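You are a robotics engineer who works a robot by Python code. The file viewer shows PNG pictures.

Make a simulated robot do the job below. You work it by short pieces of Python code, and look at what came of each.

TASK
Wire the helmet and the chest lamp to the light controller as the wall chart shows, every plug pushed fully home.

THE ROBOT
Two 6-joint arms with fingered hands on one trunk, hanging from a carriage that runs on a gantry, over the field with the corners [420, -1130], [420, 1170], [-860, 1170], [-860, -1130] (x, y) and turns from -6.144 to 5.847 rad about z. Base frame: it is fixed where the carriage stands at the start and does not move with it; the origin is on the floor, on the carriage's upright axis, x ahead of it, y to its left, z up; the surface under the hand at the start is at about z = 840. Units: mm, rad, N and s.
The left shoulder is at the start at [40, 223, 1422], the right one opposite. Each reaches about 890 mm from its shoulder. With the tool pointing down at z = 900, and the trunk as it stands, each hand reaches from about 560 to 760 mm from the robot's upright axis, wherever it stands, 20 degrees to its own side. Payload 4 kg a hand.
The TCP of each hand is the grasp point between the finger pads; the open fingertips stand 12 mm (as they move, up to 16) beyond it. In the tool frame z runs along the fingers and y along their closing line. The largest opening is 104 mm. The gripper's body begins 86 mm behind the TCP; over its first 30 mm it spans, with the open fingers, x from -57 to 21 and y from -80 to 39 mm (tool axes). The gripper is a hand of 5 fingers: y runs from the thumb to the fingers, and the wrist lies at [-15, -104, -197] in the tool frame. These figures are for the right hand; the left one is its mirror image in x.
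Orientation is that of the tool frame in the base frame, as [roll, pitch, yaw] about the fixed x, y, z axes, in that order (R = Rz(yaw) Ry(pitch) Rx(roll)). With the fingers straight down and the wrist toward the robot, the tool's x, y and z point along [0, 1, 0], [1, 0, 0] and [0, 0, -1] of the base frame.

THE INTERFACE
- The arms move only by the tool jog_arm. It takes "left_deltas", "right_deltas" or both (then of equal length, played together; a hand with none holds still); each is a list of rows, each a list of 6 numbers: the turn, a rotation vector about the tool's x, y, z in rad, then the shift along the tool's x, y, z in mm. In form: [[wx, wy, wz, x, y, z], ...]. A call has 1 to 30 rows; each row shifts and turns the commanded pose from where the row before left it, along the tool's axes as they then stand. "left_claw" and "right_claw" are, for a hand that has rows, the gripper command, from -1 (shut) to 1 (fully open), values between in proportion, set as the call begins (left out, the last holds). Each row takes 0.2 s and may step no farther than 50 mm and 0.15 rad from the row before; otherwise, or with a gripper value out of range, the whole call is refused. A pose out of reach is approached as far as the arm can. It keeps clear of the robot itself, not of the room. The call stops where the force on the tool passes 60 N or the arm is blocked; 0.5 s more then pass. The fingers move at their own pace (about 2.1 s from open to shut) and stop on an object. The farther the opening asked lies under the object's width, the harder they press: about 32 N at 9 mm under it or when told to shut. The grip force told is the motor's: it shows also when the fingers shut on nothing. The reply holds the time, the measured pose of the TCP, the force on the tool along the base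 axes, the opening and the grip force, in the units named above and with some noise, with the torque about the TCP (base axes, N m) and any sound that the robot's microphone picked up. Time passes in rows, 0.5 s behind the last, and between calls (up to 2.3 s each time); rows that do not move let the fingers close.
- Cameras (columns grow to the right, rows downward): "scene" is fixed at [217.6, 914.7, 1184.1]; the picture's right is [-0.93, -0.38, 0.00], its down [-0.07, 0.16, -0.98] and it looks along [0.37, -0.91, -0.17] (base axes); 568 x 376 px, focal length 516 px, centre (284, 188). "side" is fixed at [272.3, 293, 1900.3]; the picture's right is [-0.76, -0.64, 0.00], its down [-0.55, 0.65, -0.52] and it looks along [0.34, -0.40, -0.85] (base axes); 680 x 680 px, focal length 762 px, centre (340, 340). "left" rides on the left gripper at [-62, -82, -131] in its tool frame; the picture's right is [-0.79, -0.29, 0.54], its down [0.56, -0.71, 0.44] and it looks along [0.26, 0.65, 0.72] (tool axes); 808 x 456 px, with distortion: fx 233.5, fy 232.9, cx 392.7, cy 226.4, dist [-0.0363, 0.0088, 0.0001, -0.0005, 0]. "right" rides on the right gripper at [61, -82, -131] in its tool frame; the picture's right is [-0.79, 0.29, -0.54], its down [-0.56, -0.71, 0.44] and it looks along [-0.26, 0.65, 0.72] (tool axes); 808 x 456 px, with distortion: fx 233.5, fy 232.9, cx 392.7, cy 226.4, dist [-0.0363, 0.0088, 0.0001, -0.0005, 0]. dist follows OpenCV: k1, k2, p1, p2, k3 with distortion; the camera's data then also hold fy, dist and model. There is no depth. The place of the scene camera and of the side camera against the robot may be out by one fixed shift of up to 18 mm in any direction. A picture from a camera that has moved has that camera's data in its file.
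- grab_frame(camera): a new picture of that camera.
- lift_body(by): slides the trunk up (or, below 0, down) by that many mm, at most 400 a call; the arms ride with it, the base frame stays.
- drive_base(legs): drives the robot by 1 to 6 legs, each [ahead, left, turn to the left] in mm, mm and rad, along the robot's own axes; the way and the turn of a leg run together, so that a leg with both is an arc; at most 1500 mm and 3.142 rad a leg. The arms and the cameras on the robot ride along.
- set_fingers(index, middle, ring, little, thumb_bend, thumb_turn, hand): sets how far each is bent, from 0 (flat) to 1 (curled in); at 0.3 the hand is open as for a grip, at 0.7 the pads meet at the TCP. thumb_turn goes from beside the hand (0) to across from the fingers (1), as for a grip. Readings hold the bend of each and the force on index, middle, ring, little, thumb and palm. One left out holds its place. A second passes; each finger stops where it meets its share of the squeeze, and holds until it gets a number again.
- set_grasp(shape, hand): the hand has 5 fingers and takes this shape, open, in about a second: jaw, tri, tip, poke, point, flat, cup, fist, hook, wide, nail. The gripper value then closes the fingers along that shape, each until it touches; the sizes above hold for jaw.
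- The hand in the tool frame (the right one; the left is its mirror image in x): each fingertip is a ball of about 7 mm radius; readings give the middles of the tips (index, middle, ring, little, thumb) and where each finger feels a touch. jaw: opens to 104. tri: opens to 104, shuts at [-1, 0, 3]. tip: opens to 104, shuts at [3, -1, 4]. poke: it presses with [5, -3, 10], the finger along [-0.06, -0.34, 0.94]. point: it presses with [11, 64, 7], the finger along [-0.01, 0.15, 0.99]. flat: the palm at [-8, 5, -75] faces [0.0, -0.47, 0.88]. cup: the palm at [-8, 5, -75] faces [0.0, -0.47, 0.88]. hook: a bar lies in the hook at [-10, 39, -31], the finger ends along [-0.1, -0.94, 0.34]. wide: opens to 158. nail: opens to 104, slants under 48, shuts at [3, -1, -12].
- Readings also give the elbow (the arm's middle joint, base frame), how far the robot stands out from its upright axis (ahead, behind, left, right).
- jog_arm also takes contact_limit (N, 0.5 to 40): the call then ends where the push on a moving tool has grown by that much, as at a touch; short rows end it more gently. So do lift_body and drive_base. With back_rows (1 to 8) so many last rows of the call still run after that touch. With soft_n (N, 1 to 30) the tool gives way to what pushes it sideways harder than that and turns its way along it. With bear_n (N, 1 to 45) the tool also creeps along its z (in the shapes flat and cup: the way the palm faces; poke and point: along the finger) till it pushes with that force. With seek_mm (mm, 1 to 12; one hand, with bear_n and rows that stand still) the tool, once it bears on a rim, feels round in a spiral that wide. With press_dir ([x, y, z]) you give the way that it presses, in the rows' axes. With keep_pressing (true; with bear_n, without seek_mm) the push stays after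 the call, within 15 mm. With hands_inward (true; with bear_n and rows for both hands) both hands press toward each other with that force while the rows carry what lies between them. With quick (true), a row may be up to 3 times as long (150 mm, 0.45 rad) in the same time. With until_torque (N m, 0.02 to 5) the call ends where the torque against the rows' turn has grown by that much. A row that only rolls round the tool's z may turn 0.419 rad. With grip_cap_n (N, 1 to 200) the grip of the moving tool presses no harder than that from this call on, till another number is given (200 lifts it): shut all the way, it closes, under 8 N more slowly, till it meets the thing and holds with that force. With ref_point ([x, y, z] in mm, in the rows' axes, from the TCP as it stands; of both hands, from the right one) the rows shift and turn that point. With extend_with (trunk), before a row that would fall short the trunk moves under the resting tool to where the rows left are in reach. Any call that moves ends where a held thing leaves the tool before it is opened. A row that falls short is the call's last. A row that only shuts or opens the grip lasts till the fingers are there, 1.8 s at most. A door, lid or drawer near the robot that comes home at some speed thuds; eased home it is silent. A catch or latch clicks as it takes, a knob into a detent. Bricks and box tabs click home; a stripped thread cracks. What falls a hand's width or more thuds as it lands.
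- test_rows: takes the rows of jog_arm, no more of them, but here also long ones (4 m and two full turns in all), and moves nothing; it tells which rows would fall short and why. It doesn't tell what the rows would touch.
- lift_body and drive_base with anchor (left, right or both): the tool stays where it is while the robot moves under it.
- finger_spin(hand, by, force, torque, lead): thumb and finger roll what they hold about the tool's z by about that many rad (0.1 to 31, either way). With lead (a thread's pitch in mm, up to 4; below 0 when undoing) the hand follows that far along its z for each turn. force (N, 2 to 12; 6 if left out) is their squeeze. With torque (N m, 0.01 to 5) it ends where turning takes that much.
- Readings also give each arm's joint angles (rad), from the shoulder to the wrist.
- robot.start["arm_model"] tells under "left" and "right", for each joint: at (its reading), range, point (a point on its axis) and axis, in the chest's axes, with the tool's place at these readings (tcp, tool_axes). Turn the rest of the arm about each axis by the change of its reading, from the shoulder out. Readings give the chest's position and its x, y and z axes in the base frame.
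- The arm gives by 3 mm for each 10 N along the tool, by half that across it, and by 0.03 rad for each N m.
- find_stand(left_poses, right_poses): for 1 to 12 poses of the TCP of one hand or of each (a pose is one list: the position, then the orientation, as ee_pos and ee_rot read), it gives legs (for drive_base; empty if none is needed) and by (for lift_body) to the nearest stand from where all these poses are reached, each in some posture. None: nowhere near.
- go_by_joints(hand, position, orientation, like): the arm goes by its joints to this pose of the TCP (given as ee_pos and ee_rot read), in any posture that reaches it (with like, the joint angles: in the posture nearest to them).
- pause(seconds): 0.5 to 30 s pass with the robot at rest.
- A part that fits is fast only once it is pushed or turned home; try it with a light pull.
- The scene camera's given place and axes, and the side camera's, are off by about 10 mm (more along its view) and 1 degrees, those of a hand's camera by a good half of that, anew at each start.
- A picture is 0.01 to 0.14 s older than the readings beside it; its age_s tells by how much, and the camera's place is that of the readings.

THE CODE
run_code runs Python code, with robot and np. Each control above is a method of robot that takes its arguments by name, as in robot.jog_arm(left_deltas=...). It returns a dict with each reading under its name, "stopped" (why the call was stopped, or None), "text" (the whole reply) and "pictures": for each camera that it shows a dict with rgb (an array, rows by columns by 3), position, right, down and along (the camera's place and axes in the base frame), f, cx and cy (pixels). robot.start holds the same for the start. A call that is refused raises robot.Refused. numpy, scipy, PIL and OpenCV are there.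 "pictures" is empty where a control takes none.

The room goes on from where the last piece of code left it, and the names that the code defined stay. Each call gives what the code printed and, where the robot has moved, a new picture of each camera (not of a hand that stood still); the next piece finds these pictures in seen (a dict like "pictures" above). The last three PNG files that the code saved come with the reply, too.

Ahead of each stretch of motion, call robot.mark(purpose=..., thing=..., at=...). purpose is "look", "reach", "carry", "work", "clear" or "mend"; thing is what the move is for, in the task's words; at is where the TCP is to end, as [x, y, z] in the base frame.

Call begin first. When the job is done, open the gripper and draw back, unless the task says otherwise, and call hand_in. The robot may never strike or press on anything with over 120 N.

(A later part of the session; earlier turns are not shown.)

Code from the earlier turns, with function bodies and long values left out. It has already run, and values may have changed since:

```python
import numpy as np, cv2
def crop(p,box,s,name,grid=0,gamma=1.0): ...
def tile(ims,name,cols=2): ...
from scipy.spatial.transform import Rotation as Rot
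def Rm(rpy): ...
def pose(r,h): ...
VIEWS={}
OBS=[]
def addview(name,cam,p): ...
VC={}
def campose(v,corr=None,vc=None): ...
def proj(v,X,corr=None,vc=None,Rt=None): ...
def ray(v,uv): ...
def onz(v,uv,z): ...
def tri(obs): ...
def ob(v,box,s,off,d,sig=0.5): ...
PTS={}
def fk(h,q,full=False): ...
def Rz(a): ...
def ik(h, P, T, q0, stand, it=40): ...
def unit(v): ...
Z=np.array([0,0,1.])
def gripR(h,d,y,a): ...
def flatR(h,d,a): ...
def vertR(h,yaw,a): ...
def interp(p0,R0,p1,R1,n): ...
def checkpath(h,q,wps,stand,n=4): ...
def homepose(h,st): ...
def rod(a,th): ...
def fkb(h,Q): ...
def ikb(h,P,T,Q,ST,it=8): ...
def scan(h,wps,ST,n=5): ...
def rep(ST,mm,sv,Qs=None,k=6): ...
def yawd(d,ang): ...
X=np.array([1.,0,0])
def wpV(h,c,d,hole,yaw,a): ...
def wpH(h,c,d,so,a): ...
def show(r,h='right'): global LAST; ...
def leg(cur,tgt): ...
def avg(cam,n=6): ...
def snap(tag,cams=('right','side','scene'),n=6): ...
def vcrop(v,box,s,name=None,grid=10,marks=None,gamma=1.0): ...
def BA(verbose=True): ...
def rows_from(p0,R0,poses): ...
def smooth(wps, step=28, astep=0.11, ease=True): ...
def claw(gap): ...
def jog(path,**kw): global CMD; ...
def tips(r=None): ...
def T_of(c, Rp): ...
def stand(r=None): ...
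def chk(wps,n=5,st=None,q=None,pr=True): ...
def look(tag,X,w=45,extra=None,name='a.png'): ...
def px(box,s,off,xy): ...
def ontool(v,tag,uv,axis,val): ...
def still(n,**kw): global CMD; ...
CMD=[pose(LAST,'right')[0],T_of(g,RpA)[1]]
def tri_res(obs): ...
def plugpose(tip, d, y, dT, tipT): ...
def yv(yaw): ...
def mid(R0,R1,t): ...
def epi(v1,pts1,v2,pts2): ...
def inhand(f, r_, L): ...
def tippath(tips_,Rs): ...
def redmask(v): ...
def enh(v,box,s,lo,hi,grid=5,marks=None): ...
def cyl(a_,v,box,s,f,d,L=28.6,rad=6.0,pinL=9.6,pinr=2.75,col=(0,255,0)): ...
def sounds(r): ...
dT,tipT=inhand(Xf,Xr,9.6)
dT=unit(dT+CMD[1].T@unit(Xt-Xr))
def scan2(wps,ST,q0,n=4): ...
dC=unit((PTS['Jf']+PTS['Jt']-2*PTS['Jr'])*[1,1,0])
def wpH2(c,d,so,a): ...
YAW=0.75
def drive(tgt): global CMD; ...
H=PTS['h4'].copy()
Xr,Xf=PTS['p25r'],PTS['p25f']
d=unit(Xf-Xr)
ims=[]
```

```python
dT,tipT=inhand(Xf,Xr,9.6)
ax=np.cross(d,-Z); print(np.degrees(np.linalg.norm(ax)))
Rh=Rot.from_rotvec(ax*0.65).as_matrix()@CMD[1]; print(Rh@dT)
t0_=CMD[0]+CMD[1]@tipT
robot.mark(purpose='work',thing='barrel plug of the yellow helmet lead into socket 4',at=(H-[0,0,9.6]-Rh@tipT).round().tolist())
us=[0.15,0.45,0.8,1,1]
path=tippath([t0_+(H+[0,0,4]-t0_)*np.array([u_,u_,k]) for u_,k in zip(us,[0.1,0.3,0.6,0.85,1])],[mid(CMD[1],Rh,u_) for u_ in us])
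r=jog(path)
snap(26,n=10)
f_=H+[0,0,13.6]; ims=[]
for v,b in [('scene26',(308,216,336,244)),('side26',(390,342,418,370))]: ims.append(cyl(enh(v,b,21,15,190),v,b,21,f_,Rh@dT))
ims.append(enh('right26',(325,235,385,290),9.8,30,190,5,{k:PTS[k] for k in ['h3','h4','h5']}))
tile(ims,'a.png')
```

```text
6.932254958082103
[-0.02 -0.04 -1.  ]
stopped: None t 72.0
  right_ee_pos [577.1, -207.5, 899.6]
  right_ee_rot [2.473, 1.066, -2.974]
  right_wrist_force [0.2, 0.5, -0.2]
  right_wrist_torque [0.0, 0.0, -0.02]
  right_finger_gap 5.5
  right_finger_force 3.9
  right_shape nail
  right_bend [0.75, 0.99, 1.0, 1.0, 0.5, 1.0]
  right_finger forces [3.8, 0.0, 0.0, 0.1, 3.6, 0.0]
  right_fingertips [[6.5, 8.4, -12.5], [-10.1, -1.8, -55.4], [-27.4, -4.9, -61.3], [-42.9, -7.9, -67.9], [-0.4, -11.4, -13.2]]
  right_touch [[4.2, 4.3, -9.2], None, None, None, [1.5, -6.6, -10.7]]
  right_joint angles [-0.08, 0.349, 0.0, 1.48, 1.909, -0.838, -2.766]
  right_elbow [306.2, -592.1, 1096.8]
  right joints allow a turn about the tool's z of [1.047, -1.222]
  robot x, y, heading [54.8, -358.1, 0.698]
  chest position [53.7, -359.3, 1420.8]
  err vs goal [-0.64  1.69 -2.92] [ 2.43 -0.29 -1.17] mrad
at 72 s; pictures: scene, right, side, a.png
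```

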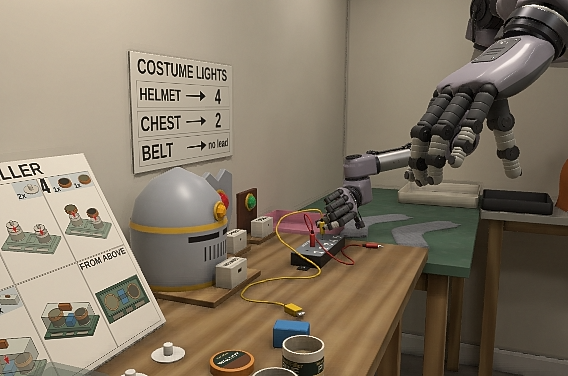

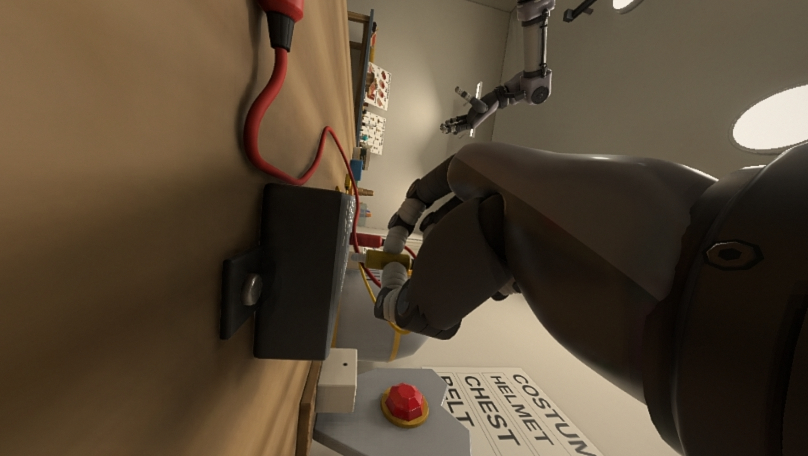

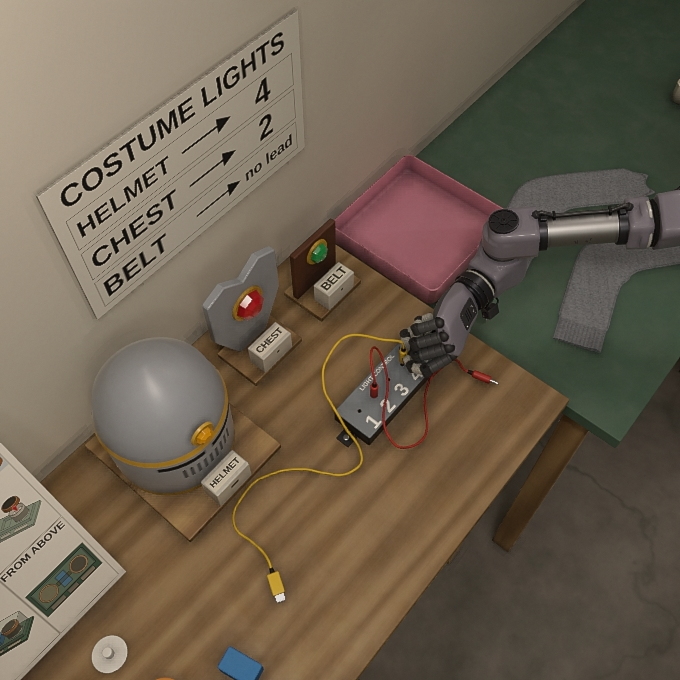

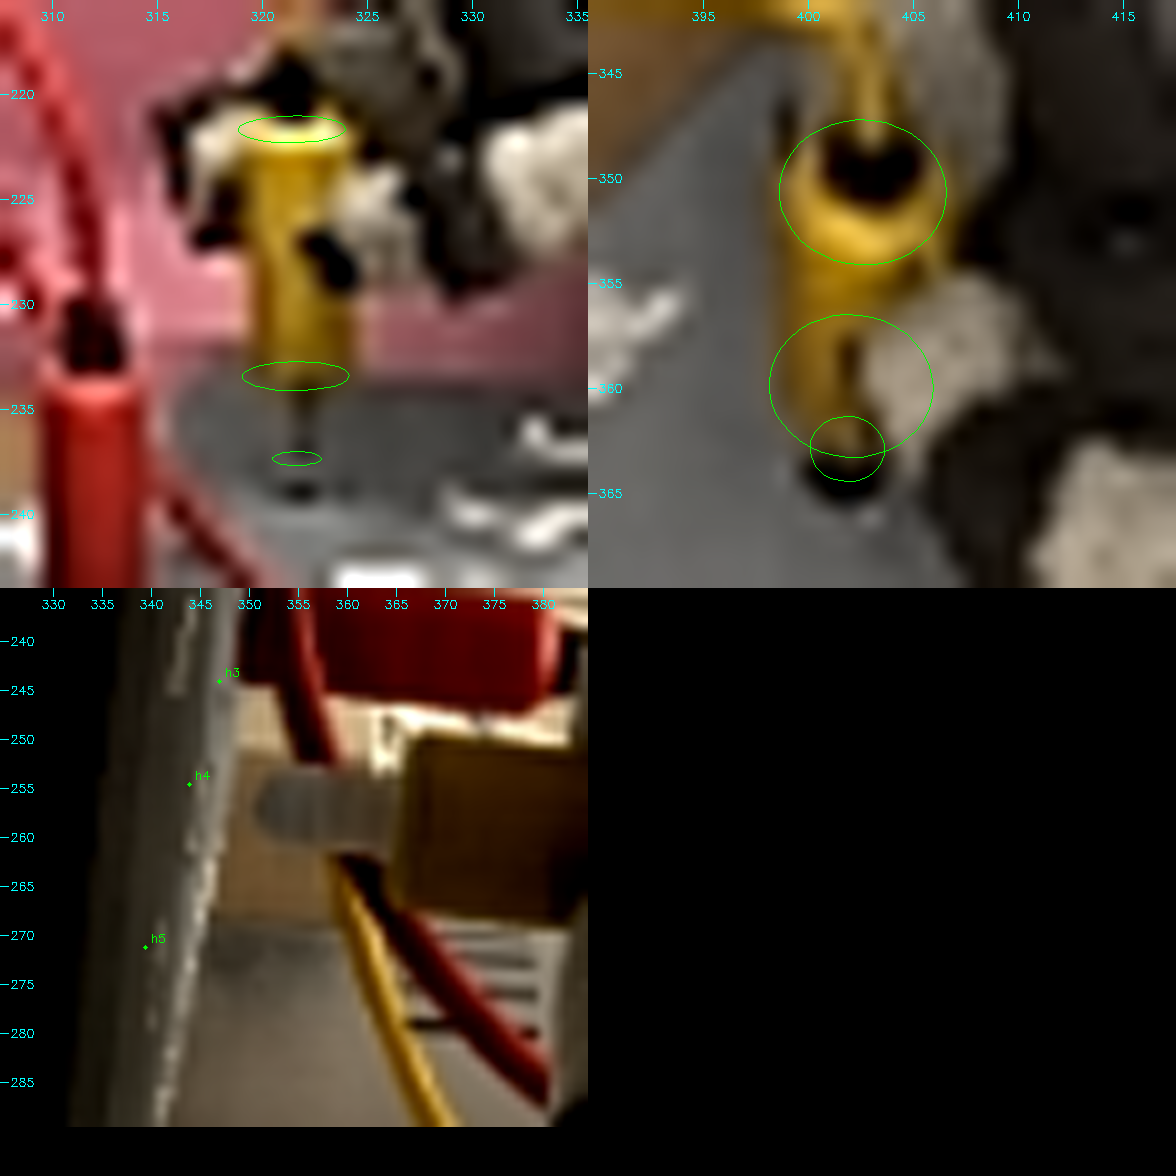

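```python
path=tippath([H+[0,0,z] for z in (2.5,1.2,0.2,-0.6,-1.3,-2,-2.6,-3.2,-3.8)],[Rh]*9)
r=jog(path,contact_limit=3); sounds(r)
snap(27,n=10)
f_=H+[0,0,7.7]; ims=[]
for v,b in [('scene27',(308,216,336,244)),('side27',(390,342,418,370))]: ims.append(cyl(enh(v,b,21,15,190),v,b,21,f_,-Z))
ims.append(enh('right27',(335,235,395,290),9.8,30,190,5,{k:PTS[k] for k in ['h3','h4','h5']}))
tile(ims,'a.png')
```

```text
stopped: stopped in row 9 (right hand): the force on the tool changed by as much as was asked; the commanded pose now lies on the row's line, as far along as the tool got t 74.3
  right_ee_pos [579.1, -208.6, 893.3]
  right_ee_rot [2.473, 1.066, -2.974]
  right_wrist_force [-1.1, -0.2, 1.6]
  right_wrist_torque [-0.01, -0.02, -0.01]
  right_finger_gap 5.6
  right_finger_force 5.2
  right_shape nail
  right_bend [0.75, 0.99, 1.0, 1.0, 0.5, 1.0]
  right_finger forces [4.4, 0.1, 0.0, 0.0, 4.1, 0.1]
  right_fingertips [[6.5, 8.4, -12.5], [-10.1, -1.8, -55.4], [-27.7, -4.8, -64.6], [-43.3, -7.6, -68.7], [-0.4, -11.4, -13.2]]
  right_touch [[4.3, 4.0, -8.5], None, None, None, [2.3, -7.2, -8.8]]
  right_joint angles [-0.07, 0.344, 0.0, 1.447, 1.92, -0.848, -2.791]
  right_elbow [310.4, -587.5, 1096.3]
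  right joints allow a turn about the tool's z of [1.047, -1.222]
  robot x, y, heading [54.8, -358.1, 0.698]
  chest position [53.7, -359.3, 1420.8]
  stopped in row 9 (right hand) the force on the tool changed by as much as was asked; the commanded pose now lies on the row's line, as far along as the tool got
  err vs goal [ 1.36  0.59 -1.42] [ 2.43 -0.29 -1.17] mrad
["stopped in row 9 (right hand): the force on the tool changed by as much as was asked; the commanded pose now lies on the row's line, as far along as the tool got"]
at 74 s; pictures: scene, right, side, a.png
```

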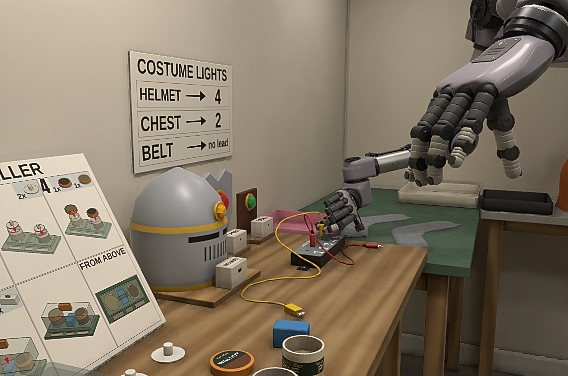

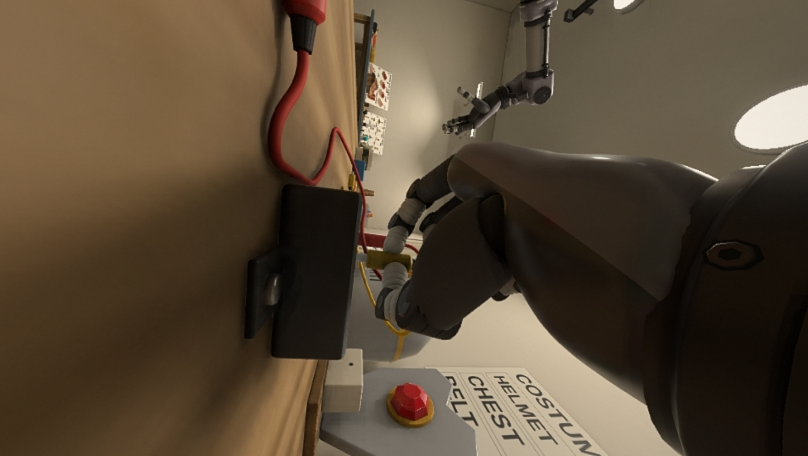

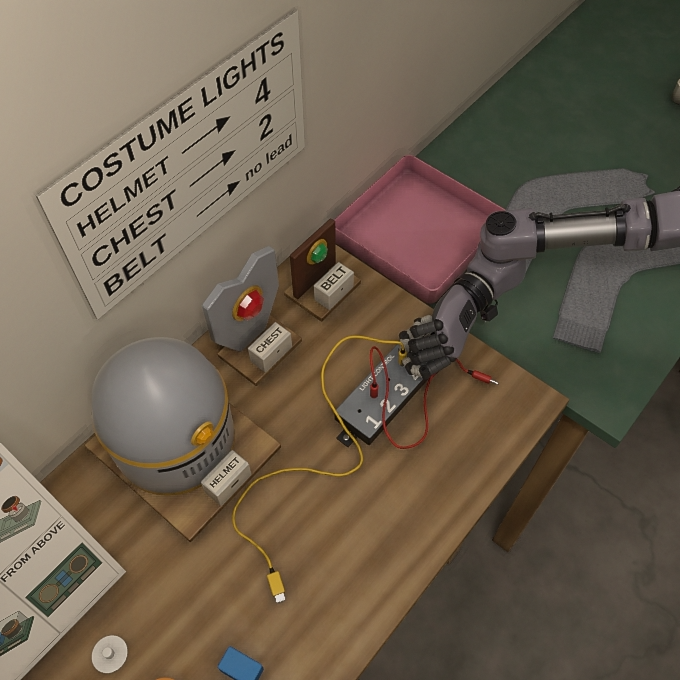

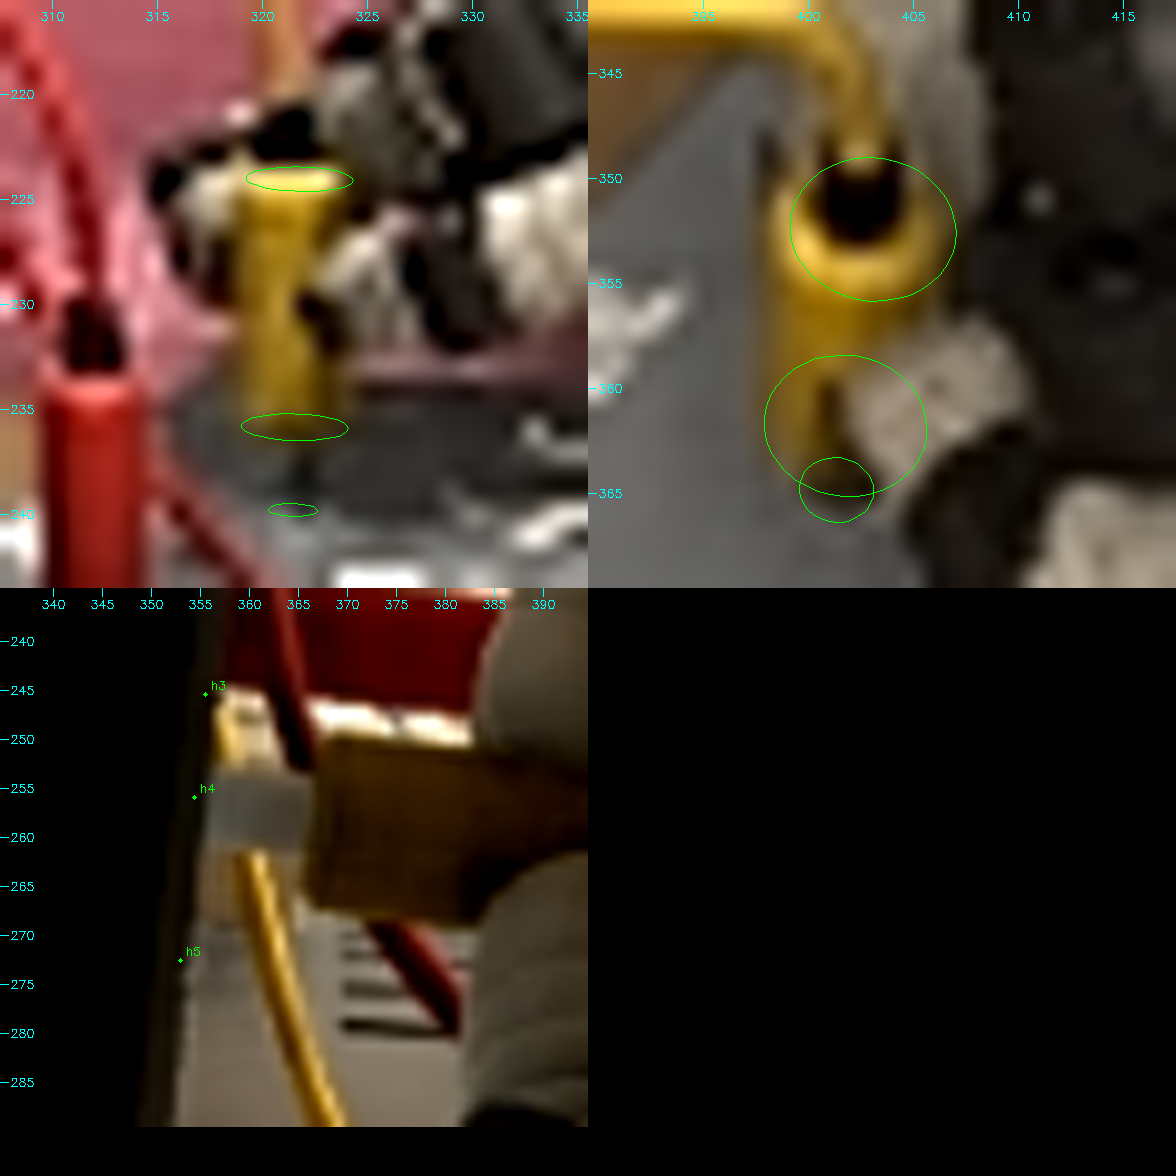

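```python
p0=CMD[0].copy(); CMD[1]=Rh
lat=np.array([-2.2,-2.4,0])
r=jog([(p0,Rh)]*2+[(p0+lat*min(1,k/8)-[0,0,0.75*k],Rh) for k in range(1,21)],contact_limit=13,grip_cap_n=15,right_claw=-1); sounds(r)
snap(28,n=10)
ims=[]
for v,b in [('scene28',(308,216,336,244)),('side28',(390,342,418,370))]: ims.append(cyl(enh(v,b,21,15,190),v,b,21,H,-Z))
ims.append(enh('right28',(355,225,435,305),7.3,10,190,5))
tile(ims,'a.png')
```

```text
stopped: None t 79.0
  right_ee_pos [577.5, -209.1, 883.2]
  right_ee_rot [2.467, 1.071, -2.977]
  right_wrist_force [1.6, -1.7, 10.5]
  right_wrist_torque [-0.11, 0.04, -0.01]
  right_finger_gap 3.5
  right_finger_force 14.6
  right_shape nail
  right_bend [0.75, 1.0, 1.0, 1.0, 0.51, 1.0]
  right_finger forces [14.3, 0.0, 0.1, 0.0, 15.3, 0.0]
  right_fingertips [[8.0, 7.3, -11.6], [-9.9, -3.8, -58.3], [-26.9, -3.4, -65.5], [-43.2, -6.9, -70.2], [-2.9, -10.5, -12.9]]
  right_touch [[3.5, 3.7, -9.1], None, None, None, [0.1, -6.5, -7.2]]
  right_joint angles [-0.058, 0.333, 0.0, 1.396, 1.946, -0.866, -2.847]
  right_elbow [306.2, -585.2, 1096.7]
  right joints allow a turn about the tool's z of [1.047, -1.222]
  robot x, y, heading [54.8, -358.1, 0.698]
  chest position [55.1, -360.9, 1421.8]
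  heard snap
  err vs goal [0.6 1.9 4.9] [ 6.11 -4.74  1.09] mrad
['heard: snap']
at 79 s; pictures: scene, right, side, a.png
```

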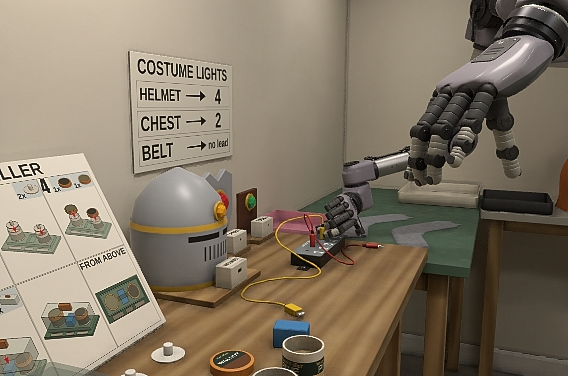

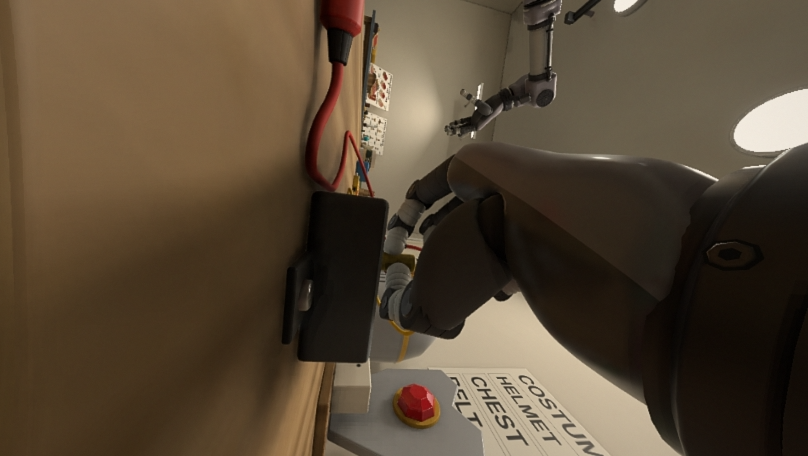

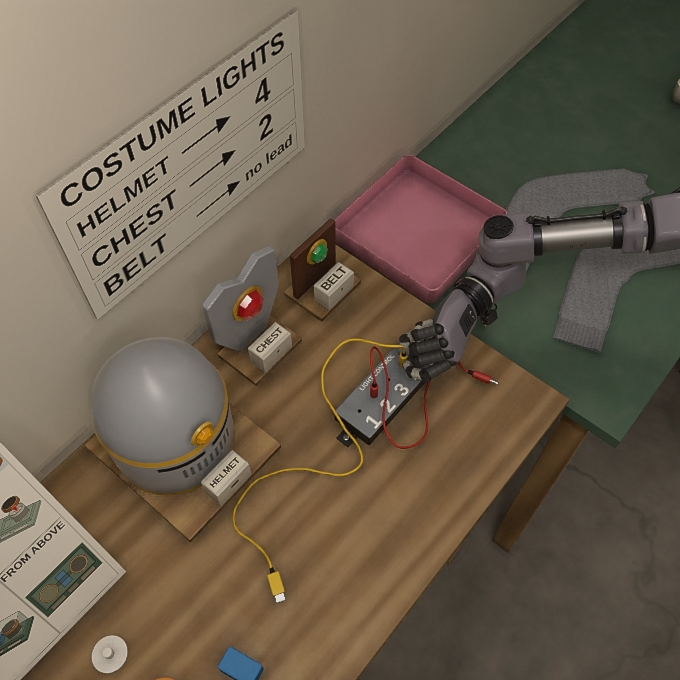

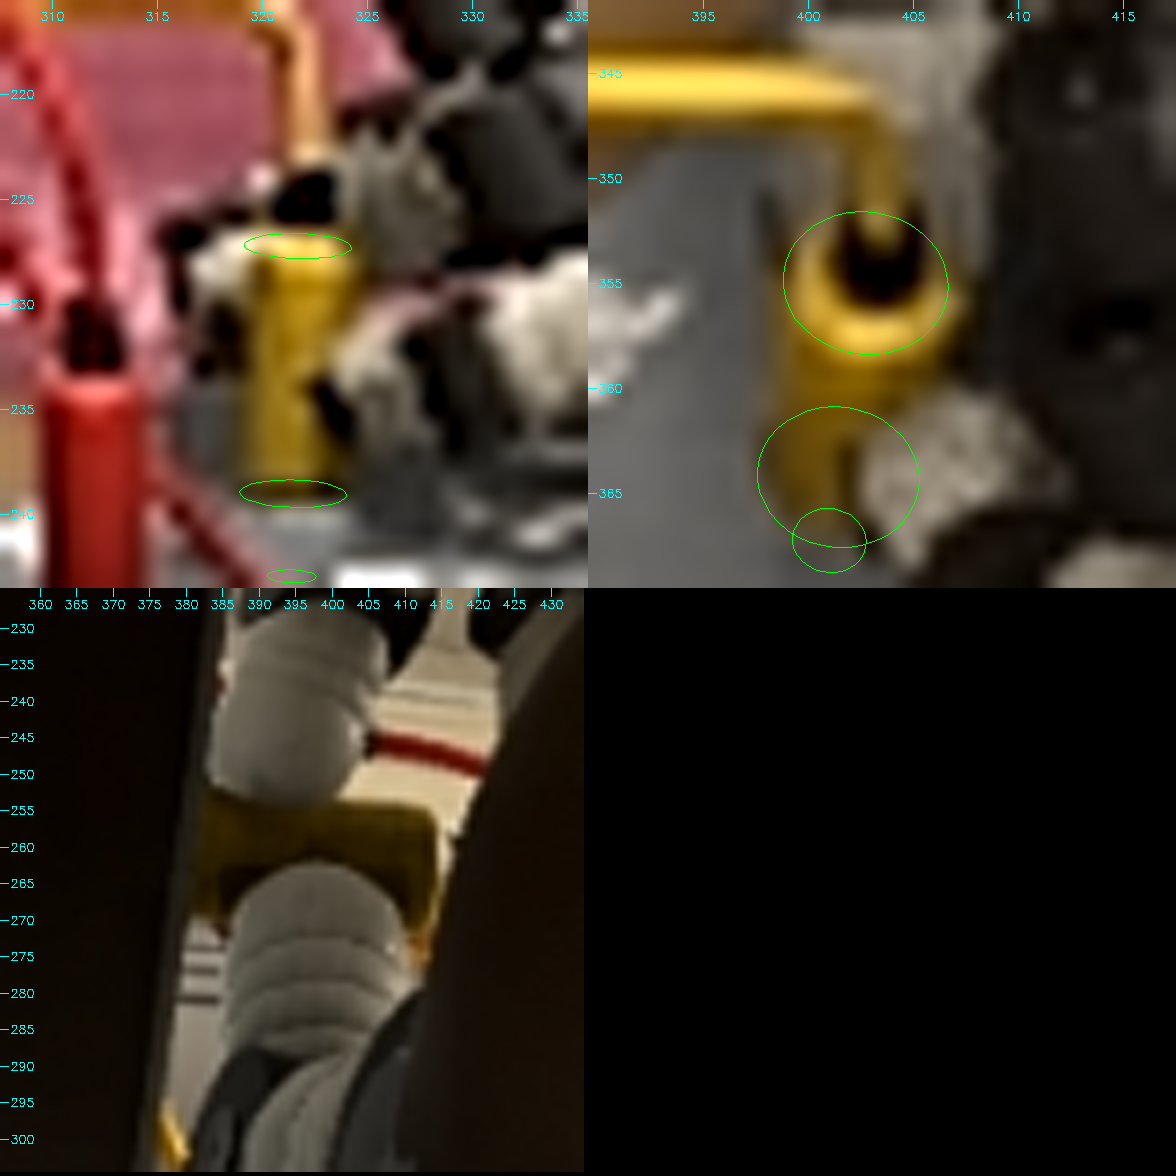

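```python
p0=CMD[0].copy()
r=jog([(p0+[0.2,0,-0.6*k],Rh) for k in (1,2,3,3)]); sounds(r)
snap(29,n=10)
p0=CMD[0].copy()
robot.mark(purpose='work',thing='light pull on the yellow barrel plug in socket 4',at=(p0+[1,1,8]).round().tolist())
r=jog([(p0+np.array([0.9,1.2,0])*min(1,z/5)+[0,0,z],Rh) for z in (2,4,6,7.4,8.2,8.2,8.2)]); sounds(r)
snap(30,n=10)
for tag in (27,28,29,30):
    a_=VIEWS['scene%d'%tag]['rgb']; print(tag,a_[221:231,321:323,0].mean(1).round(), VIEWS['side%d'%tag]['rgb'][352:361,402:404,0].mean(1).round())
ims=[]
for tag in (29,30):
  for v,b in [('scene',(308,216,336,244)),('side',(390,342,418,370))]: ims.append(cyl(enh(v+str(tag),b,21,15,190),v+str(tag),b,21,H,-Z))
tile(ims,'a.png')
```

```text
stopped: None t 79.8
  right_ee_pos [577.1, -208.3, 883.6]
  right_ee_rot [2.464, 1.07, -2.978]
  right_wrist_force [-0.2, 0.3, 13.8]
  right_wrist_torque [-0.06, 0.06, 0.03]
  right_finger_gap 3.5
  right_finger_force 14.6
  right_shape nail
  right_bend [0.75, 1.0, 1.0, 1.0, 0.51, 1.0]
  right_finger forces [15.8, 0.1, 0.0, 0.1, 16.2, 0.0]
  right_fingertips [[8.0, 7.3, -11.6], [-9.9, -3.8, -58.3], [-26.9, -3.4, -65.5], [-43.2, -6.9, -70.2], [-2.5, -11.4, -12.7]]
  right_touch [[3.1, 3.9, -7.9], None, None, None, [0.9, -6.2, -7.4]]
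  right_joint angles [-0.056, 0.333, 0.0, 1.391, 1.95, -0.867, -2.848]
  right_elbow [310.1, -584.2, 1095.4]
  right joints allow a turn about the tool's z of [1.047, -1.222]
  robot x, y, heading [54.8, -358.1, 0.698]
  chest position [55.0, -360.7, 1421.7]
  err vs goal [0.  2.7 7.1] [ 7.37 -3.51  2.71] mrad
[]
stopped: None t 81.3
  right_ee_pos [577.6, -209.4, 883.7]
  right_ee_rot [2.473, 1.069, -2.972]
  right_wrist_force [3.4, 1.1, -1.7]
  right_mean force [2.59, 0.83, -1.04]
  right_wrist_torque [0.04, -0.09, 0.04]
  right_finger_gap 2.6
  right_finger_force 14.6
  right_shape nail
  right_bend [0.75, 1.0, 1.0, 1.0, 0.51, 1.0]
  right_finger forces [15.0, 0.0, 0.0, 0.0, 17.9, 0.0]
  right_fingertips [[8.0, 7.3, -11.6], [-9.9, -3.8, -58.3], [-26.9, -3.4, -65.5], [-43.2, -6.9, -70.2], [-1.9, -10.8, -11.8]]
  right_touch [[4.2, 2.5, -9.0], None, None, None, [2.6, -6.9, -7.1]]
  right_joint angles [-0.059, 0.337, 0.0, 1.407, 1.936, -0.86, -2.831]
  right_elbow [308.3, -584.0, 1094.3]
  right joints allow a turn about the tool's z of [1.047, -1.222]
  robot x, y, heading [54.8, -358.1, 0.698]
  chest position [54.6, -360.8, 1421.6]
  err vs goal [-0.4  0.4 -1. ] [ 2.93 -3.24  0.83] mrad
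[]
27 [ 19.  18.  30. 198. 160. 124. 124. 122. 111.  81.] [ 16.  52. 153. 148. 109. 100. 100.  98. 103.]
28 [141. 137. 137.  59.  20.  29. 183. 171. 127. 132.] [ 83.  46.  24.  28.  74. 174. 169. 114. 101.]
29 [143. 139. 138.  40.  24.  29. 182. 169. 127. 132.] [ 81.  41.  18.  18.  60. 170. 164. 116. 110.]
30 [130. 128. 114.  22.  22.  29. 180. 158. 117. 127.] [ 73.  28.  17.  38. 122. 174. 146.  99.  95.]
at 81 s; pictures: scene, side, a.png
```

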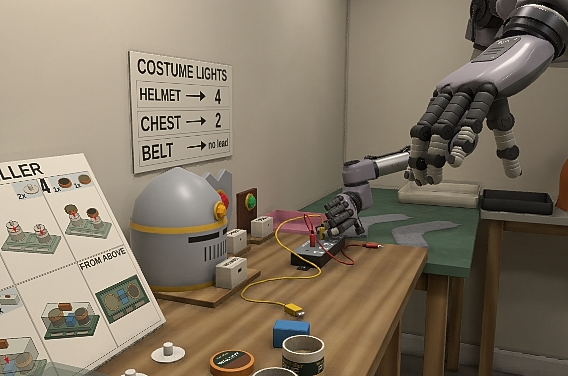

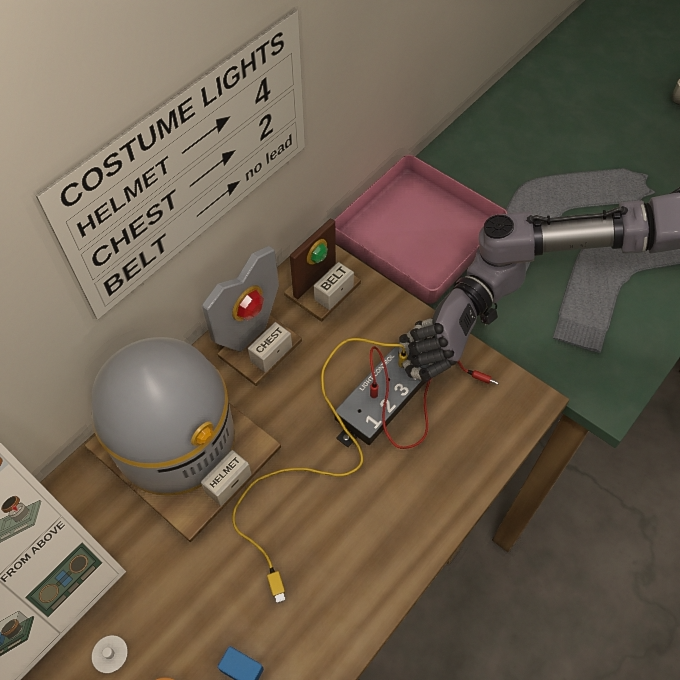

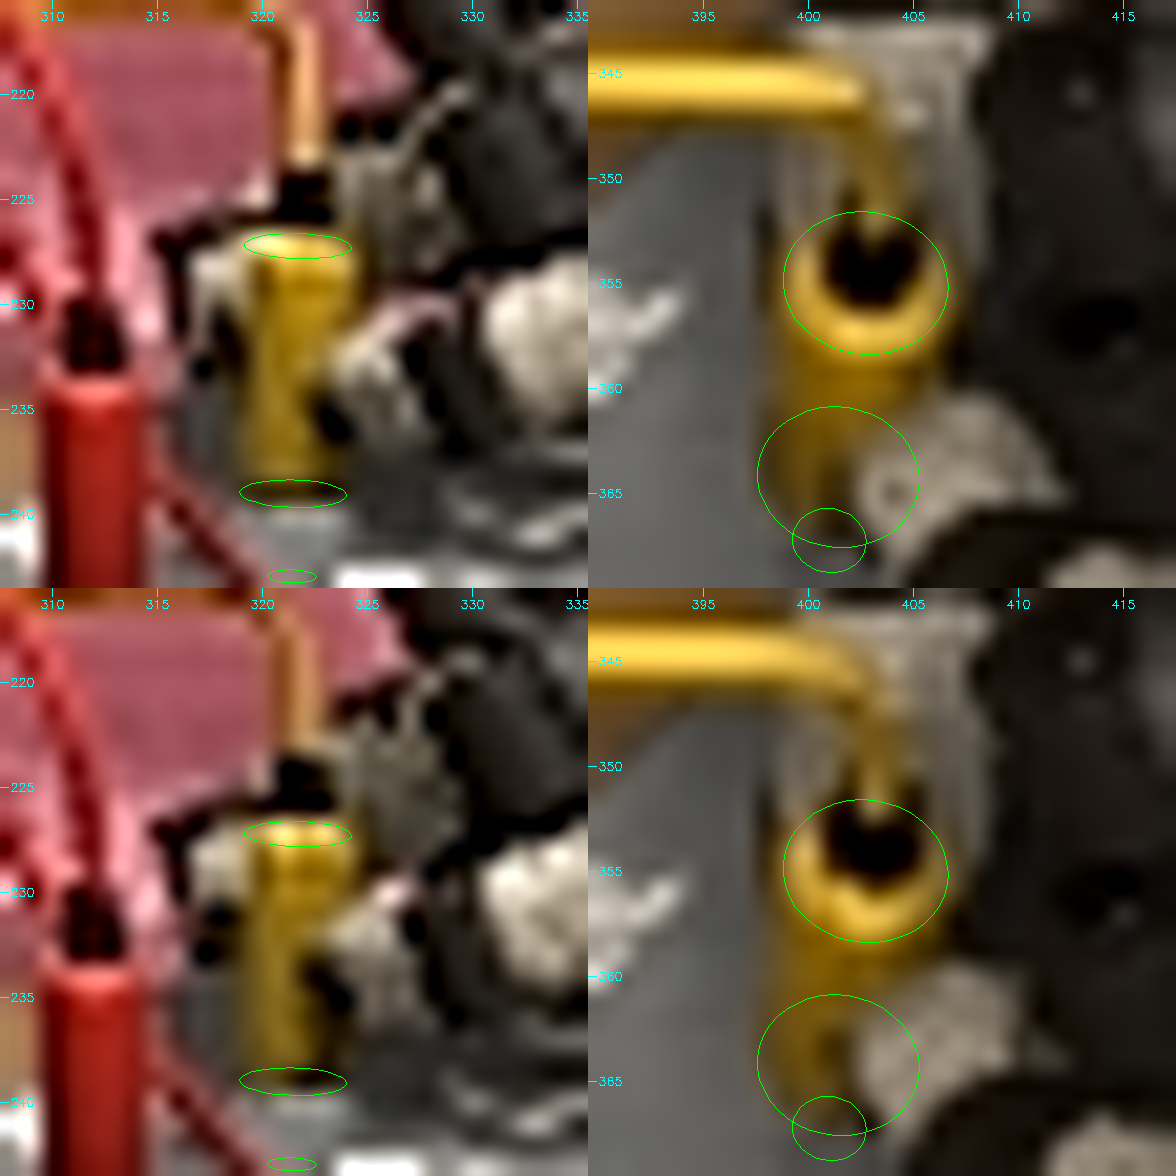

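```python
HS=dict(mP=(-8,30,-30,9),rP=(-27,27,-38,8.5),lP=(-45,21,-50,8),mD=(-10,2,-27,8),rD=(-26,-2,-35,7.5),lD=(-42,-4,-45,7),lT=(-42,-9,-62,7),lM=(-48,20,-85,11),palm=(-45,-15,-105,15),
        iP=(11,52,-33,9),iD=(9,36,-19,8),tI=(1,-38,-22,9),tM=(3,-44,-50,12),iM=(12,35,-72,11),cam=(66,-95,-146,18),camL=(62,-86,-134,11),brk=(40,-75,-138,8),ring=(-15,-55,-130,38),wr=(-15,-104,-197,58))
print('plate',[tri_res([('side0',a_),('right25',b_)]) for a_,b_ in [((205,300),(441,369)),((218,284),(459,381))]])
vcrop('right25',(300,330,520,456),5,'a.png',20)
vcrop('side0',(190,235,300,385),7,'b.png',10)
BOX=dict(ctrl=([532.5,-274,840],[599.5,-87,870]),cbox=([731.5,-137,850],[764,-73,894.5]),cbase=([727,-152,840],[800,-58,850]),hbox=([631.3,62,850],[664,126,895]),hbase=([631,0,840],[865,188,850]),yplug=([566,-221,870],[578,-209,925]),rplug=([566,-151,870],[578,-139,925]))
def clear(P_,R_,boxes=None,k=4):
    out=[]
    for n,(x,y,z,r_) in HS.items():
        c_=P_+R_@np.array([x,y,z],float)
        for b,(lo,hi) in BOX.items():
            if boxes and b not in boxes: continue
            out.append((round(float(np.linalg.norm(np.maximum(0,np.maximum(np.array(lo)-c_,c_-np.array(hi))))-r_),1),n,b))
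    return sorted(out)[:k]
PC=np.array([3.8,-1.2,-12.5])
for ad in (0,5,8,10,12,15):
    for back in (11,14):
        c_=PTS['Jr']+dC*back; c_[2]=848
        print(ad,back,clear(*T_of(c_,flatR('right',dC,np.radians(ad))),k=3))
```

```text
plate [(array([ 793.  ,  -37.01, 1025.27]), [[0.1, 5.6], [3.3, 4.6]]), (array([ 789.86,  -62.26, 1043.51]), [[-0.2, 3.8], [2.6, 3.3]])]
0 11 [(9.1, 'lP', 'ctrl'), (16.4, 'rP', 'ctrl'), (17.3, 'lD', 'ctrl')]
0 14 [(10.4, 'lP', 'ctrl'), (19.1, 'lD', 'ctrl'), (19.3, 'rP', 'ctrl')]
5 11 [(3.7, 'lP', 'ctrl'), (14.0, 'rP', 'ctrl'), (14.5, 'lD', 'ctrl')]
5 14 [(4.8, 'lP', 'ctrl'), (16.2, 'lD', 'ctrl'), (16.9, 'rP', 'ctrl')]
8 11 [(0.4, 'lP', 'ctrl'), (12.8, 'rP', 'ctrl'), (13.2, 'lD', 'ctrl')]
8 14 [(1.4, 'lP', 'ctrl'), (14.8, 'lD', 'ctrl'), (15.7, 'rP', 'ctrl')]
10 11 [(-1.8, 'lP', 'ctrl'), (12.1, 'rP', 'ctrl'), (12.6, 'lD', 'ctrl')]
10 14 [(-0.8, 'lP', 'ctrl'), (14.1, 'lD', 'ctrl'), (15.0, 'rP', 'ctrl')]
12 11 [(-3.9, 'lP', 'ctrl'), (11.5, 'rP', 'ctrl'), (12.2, 'lD', 'ctrl')]
12 14 [(-3.0, 'lP', 'ctrl'), (13.6, 'lD', 'ctrl'), (14.4, 'rP', 'ctrl')]
15 11 [(-7.0, 'lP', 'ctrl'), (10.6, 'rP', 'ctrl'), (11.7, 'lD', 'ctrl')]
15 14 [(-6.2, 'lP', 'ctrl'), (13.1, 'lD', 'ctrl'), (13.5, 'rP', 'ctrl')]
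at 81 s; pictures: a.png, b.png
```

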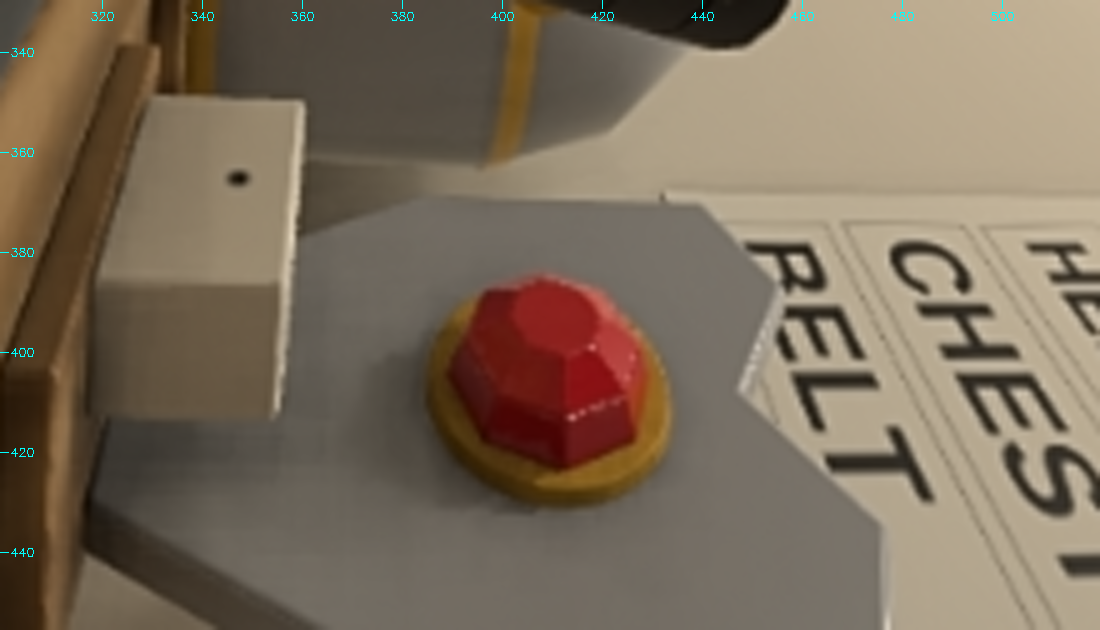

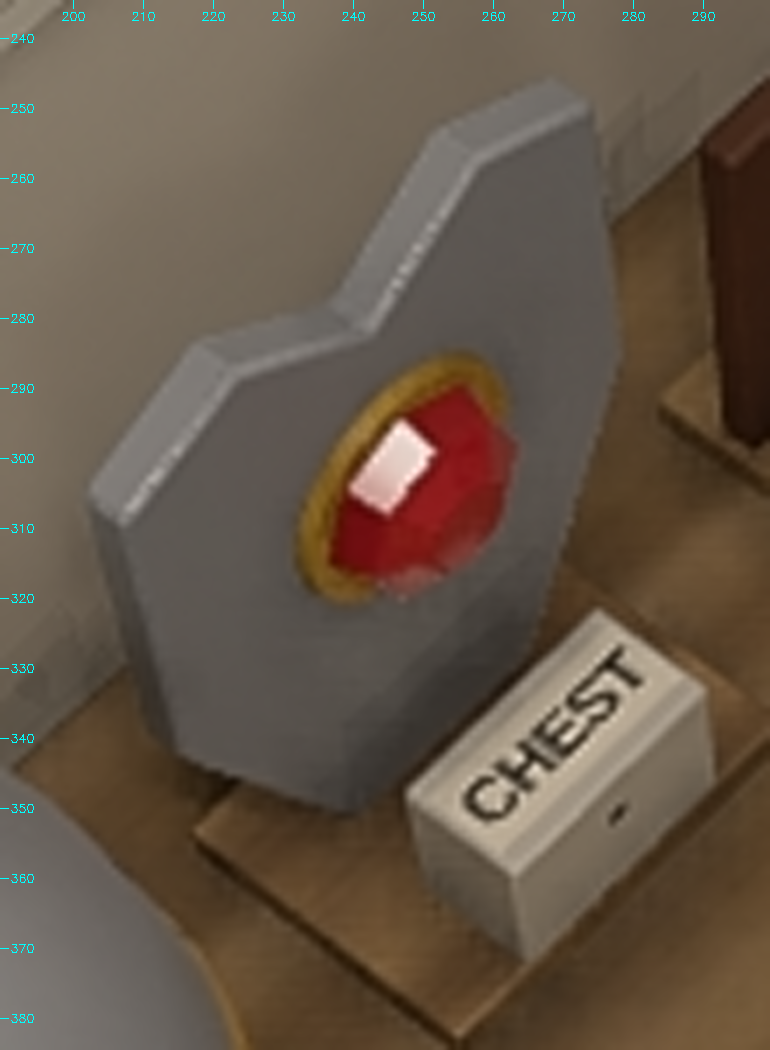

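```python
for n,a_,b_ in [('TL',(125,523),(700,204)),('peakL',(232,378),(783,290)),('notch',(368,332),(738,392)),('peakR',(478,160),(882,527)),('gem',(448,485),(556,318))]:
    print(n,tri_res([('side0',px((190,235),7,(0,0),a_)),('right25',px((300,330),5,(0,0),b_))]))
BOX['plateL']=([788,-95,850],[802,-30,1036]); BOX['plateR']=([788,-180,850],[802,-115,1036]); BOX['plateM']=([788,-115,850],[802,-95,1022]); BOX['gem']=([768,-130,940],[790,-80,992])
def rollR(d,a_,roll):
    y=np.cross(unit(d),Z); y=Rot.from_rotvec(unit(d)*roll).as_matrix()@y; return gripR('right',d,y,a_)
for ad in (5,8,12,16,20,25):
    for roll in (-20,0,15,30):
        P_,R_=T_of(PTS['Cs']+[-14,0,2],rollR(X,np.radians(ad),np.radians(roll)))
        print(ad,roll,(P_+R_@np.array(HS['cam'][:3])).round(),clear(P_,R_,k=4))
```

```text
TL (array([ 788.86,  -36.84, 1018.28]), [[0.0, 0.4], [0.2, 0.3]])
peakL (array([ 789.09,  -70.  , 1033.06]), [[0.0, -0.1], [-0.0, -0.1]])
notch (array([ 788.97, -105.  , 1009.66]), [[-0.1, 0.7], [0.6, 0.8]])
peakR (array([ 788.72, -140.53, 1032.31]), [[-0.1, 0.6], [0.7, 0.8]])
gem (array([ 772.29, -104.96,  963.04]), [[0.1, 3.1], [2.2, 3.7]])
5 -20 [788.  19. 982.] [(1.6, 'tI', 'cbox'), (11.8, 'tM', 'cbox'), (11.9, 'iD', 'cbox'), (18.4, 'tI', 'cbase')]
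5 0 [ 788.  -22. 1018.] [(-10.4, 'cam', 'plateL'), (-6.3, 'camL', 'plateL'), (1.2, 'tI', 'cbox'), (11.2, 'iD', 'cbox')]
5 15 [ 788.  -61. 1035.] [(-18.0, 'cam', 'plateL'), (-6.3, 'camL', 'plateL'), (1.3, 'tI', 'cbox'), (11.4, 'iD', 'cbox')]
5 30 [ 788. -102. 1041.] [(-9.4, 'cam', 'plateL'), (-4.4, 'camL', 'plateM'), (-3.7, 'cam', 'plateR'), (-1.8, 'camL', 'plateL')]
8 -20 [781.  21. 985.] [(2.0, 'tI', 'cbox'), (12.2, 'iD', 'cbox'), (12.6, 'tM', 'cbox'), (18.7, 'tI', 'cbase')]
8 0 [ 781.  -22. 1022.] [(-7.6, 'cam', 'plateL'), (0.3, 'camL', 'plateL'), (1.6, 'tI', 'cbox'), (11.6, 'iD', 'cbox')]
8 15 [ 781.  -61. 1038.] [(-10.6, 'cam', 'plateL'), (0.3, 'camL', 'plateL'), (1.8, 'tI', 'cbox'), (11.8, 'iD', 'cbox')]
8 30 [ 781. -103. 1044.] [(-4.2, 'cam', 'plateL'), (-2.1, 'cam', 'plateR'), (2.6, 'camL', 'plateM'), (3.8, 'camL', 'plateL')]
12 -20 [771.  22. 989.] [(2.6, 'tI', 'cbox'), (12.6, 'iD', 'cbox'), (13.9, 'tM', 'cbox'), (19.1, 'tI', 'cbase')]
12 0 [ 771.  -22. 1026.] [(0.6, 'cam', 'plateL'), (2.2, 'tI', 'cbox'), (9.4, 'camL', 'plateL'), (12.1, 'iD', 'cbox')]
12 15 [ 771.  -63. 1042.] [(0.1, 'cam', 'plateL'), (2.5, 'tI', 'cbox'), (9.4, 'camL', 'plateL'), (12.2, 'iD', 'cbox')]
12 30 [ 771. -106. 1048.] [(4.8, 'cam', 'plateR'), (5.2, 'cam', 'plateL'), (7.7, 'tI', 'cbox'), (11.1, 'camL', 'plateR')]
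16 -20 [761.  23. 992.] [(3.2, 'tI', 'cbox'), (13.0, 'iD', 'cbox'), (15.2, 'tM', 'cbox'), (19.5, 'tI', 'cbase')]
16 0 [ 761.  -22. 1029.] [(2.7, 'tI', 'cbox'), (10.2, 'cam', 'plateL'), (12.6, 'iD', 'cbox'), (18.7, 'camL', 'plateL')]
16 15 [ 761.  -63. 1046.] [(3.1, 'tI', 'cbox'), (10.8, 'cam', 'plateL'), (12.7, 'iD', 'cbox'), (18.7, 'camL', 'plateL')]
16 30 [ 761. -107. 1051.] [(8.3, 'tI', 'cbox'), (12.3, 'iD', 'cbox'), (13.9, 'cam', 'plateR'), (15.3, 'cam', 'plateL')]
20 -20 [750.  24. 995.] [(3.8, 'tI', 'cbox'), (13.3, 'iD', 'cbox'), (16.6, 'tM', 'cbox'), (19.8, 'tI', 'cbase')]
20 0 [ 750.  -22. 1032.] [(3.3, 'tI', 'cbox'), (13.0, 'iD', 'cbox'), (19.9, 'tM', 'cbox'), (20.3, 'cam', 'plateL')]
20 15 [ 750.  -64. 1048.] [(3.8, 'tI', 'cbox'), (13.1, 'iD', 'cbox'), (21.5, 'cam', 'plateL'), (24.4, 'mD', 'cbox')]
20 30 [ 750. -109. 1053.] [(8.8, 'tI', 'cbox'), (12.7, 'iD', 'cbox'), (16.6, 'iD', 'cbase'), (23.8, 'cam', 'plateR')]
25 -20 [737.  25. 997.] [(4.5, 'tI', 'cbox'), (13.7, 'iD', 'cbox'), (18.5, 'tM', 'cbox'), (20.2, 'tI', 'cbase')]
25 0 [ 737.  -22. 1034.] [(4.1, 'tI', 'cbox'), (13.5, 'iD', 'cbox'), (21.4, 'tM', 'cbox'), (25.1, 'mD', 'cbox')]
25 15 [ 737.  -65. 1051.] [(4.6, 'tI', 'cbox'), (13.6, 'iD', 'cbox'), (24.3, 'iD', 'cbase'), (25.1, 'mD', 'cbox')]
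25 30 [ 737. -110. 1055.] [(9.5, 'tI', 'cbox'), (13.2, 'iD', 'cbox'), (16.6, 'iD', 'cbase'), (24.3, 'iP', 'cbase')]
at 81 s; pictures: none, as the robot has not moved
```

```python
u=np.array([np.cos(YAW),np.sin(YAW),0]); p0=CMD[0].copy()
aC=np.radians(5); RpC=flatR('right',dC,aC)
g=PTS['Jr']+dC*12.5; g[2]=848.0; print(g)
Pg,Rg=T_of(g+[0,0,24],RpC)
w=[(p0-u*15+[0,0,5],Rh),(p0-u*45+[0,0,26],mid(Rh,Rg,0.08)),(np.array([505,-272,935.]),mid(Rh,Rg,0.6)),(Pg+[0,0,25],Rg),(Pg,Rg)]
chk(w,5)
p1=[(p0,Rh)]*3+[(p0-u*s+[0,0,z],Rh) for s,z in [(2,0.5),(7,2),(15,5)]]
p2=smooth(w,step=18,astep=0.1,ease=False); p2=p2[:-1]+[((p2[-2][0]+2*Pg)/3,Rg),(Pg,Rg)]
path=p1+p2; print(len(path))
for P_,R_ in path[3::2]: print((P_+R_@PC).round(),clear(P_,R_,k=2),round(min((P_+R_@np.array(s[:3]))[2]-s[3] for s in HS.values())))
t=robot.test_rows(right_deltas=rows_from(*CMD,path))['text']; print(t)
```

```text
[ 475.59 -290.54  848.  ]
[-0.11  0.35  0.    1.48  1.94 -0.84 -2.81] marg 0.18 sv 0.25 err 0.000 elbow [ 301. -601. 1097.] wrist [ 531. -433.  947.] cam [ 518. -376.  862.]
[-0.25  0.39  0.    1.72  1.79 -0.73 -2.52] marg 0.25 sv 0.23 err 0.000 elbow [ 276. -637. 1105.] wrist [ 507. -449.  983.] cam [ 488. -396.  896.]
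[-0.31  0.27  0.    2.1   0.88 -1.   -1.2 ] marg 0.42 sv 0.22 err 0.000 elbow [ 232. -624. 1097.] wrist [ 487. -430. 1093.] cam [ 431. -399. 1012.]
[-0.18  0.18  0.    1.94  0.72 -1.34 -0.79] marg 0.44 sv 0.34 err 0.000 elbow [ 244. -573. 1083.] wrist [ 512. -398. 1077.] cam [ 430. -374. 1019.]
[-0.18  0.16  0.    1.85  0.72 -1.29 -0.85] marg 0.56 sv 0.39 err 0.000 elbow [ 242. -568. 1082.] wrist [ 512. -398. 1052.] cam [ 430. -374.  994.]
23
[ 568. -221.  886.] [(-0.3, 'mD', 'yplug'), (2.4, 'tI', 'ctrl')] 837
[ 559. -230.  891.] [(6.9, 'tI', 'ctrl'), (11.8, 'mD', 'yplug')] 841
[ 537. -250.  913.] [(30.0, 'tI', 'ctrl'), (39.6, 'mD', 'yplug')] 876
[ 523. -261.  926.] [(46.6, 'tI', 'ctrl'), (56.3, 'mD', 'yplug')] 913
[ 512. -268.  936.] [(61.4, 'tI', 'ctrl'), (69.0, 'mD', 'yplug')] 924
[ 503. -274.  943.] [(74.2, 'tI', 'ctrl'), (78.4, 'mD', 'yplug')] 933
[ 494. -280.  943.] [(78.0, 'rP', 'yplug'), (81.5, 'mP', 'yplug')] 936
[ 482. -287.  929.] [(71.0, 'lP', 'yplug'), (71.0, 'rP', 'yplug')] 924
[ 476. -291.  905.] [(56.5, 'rD', 'ctrl'), (56.8, 'lP', 'yplug')] 903
[ 476. -291.  878.] [(31.0, 'rP', 'ctrl'), (33.8, 'lP', 'ctrl')] 878
every row is in reach
right fingertips at the last pose, as now bent (base frame): [[471.0, -281.0, 872.0], [492.0, -292.0, 916.0], [510.0, -293.0, 921.0], [526.0, -296.0, 925.0], [479.0, -299.0, 871.0]]
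at 81 s; pictures: scene, side
```

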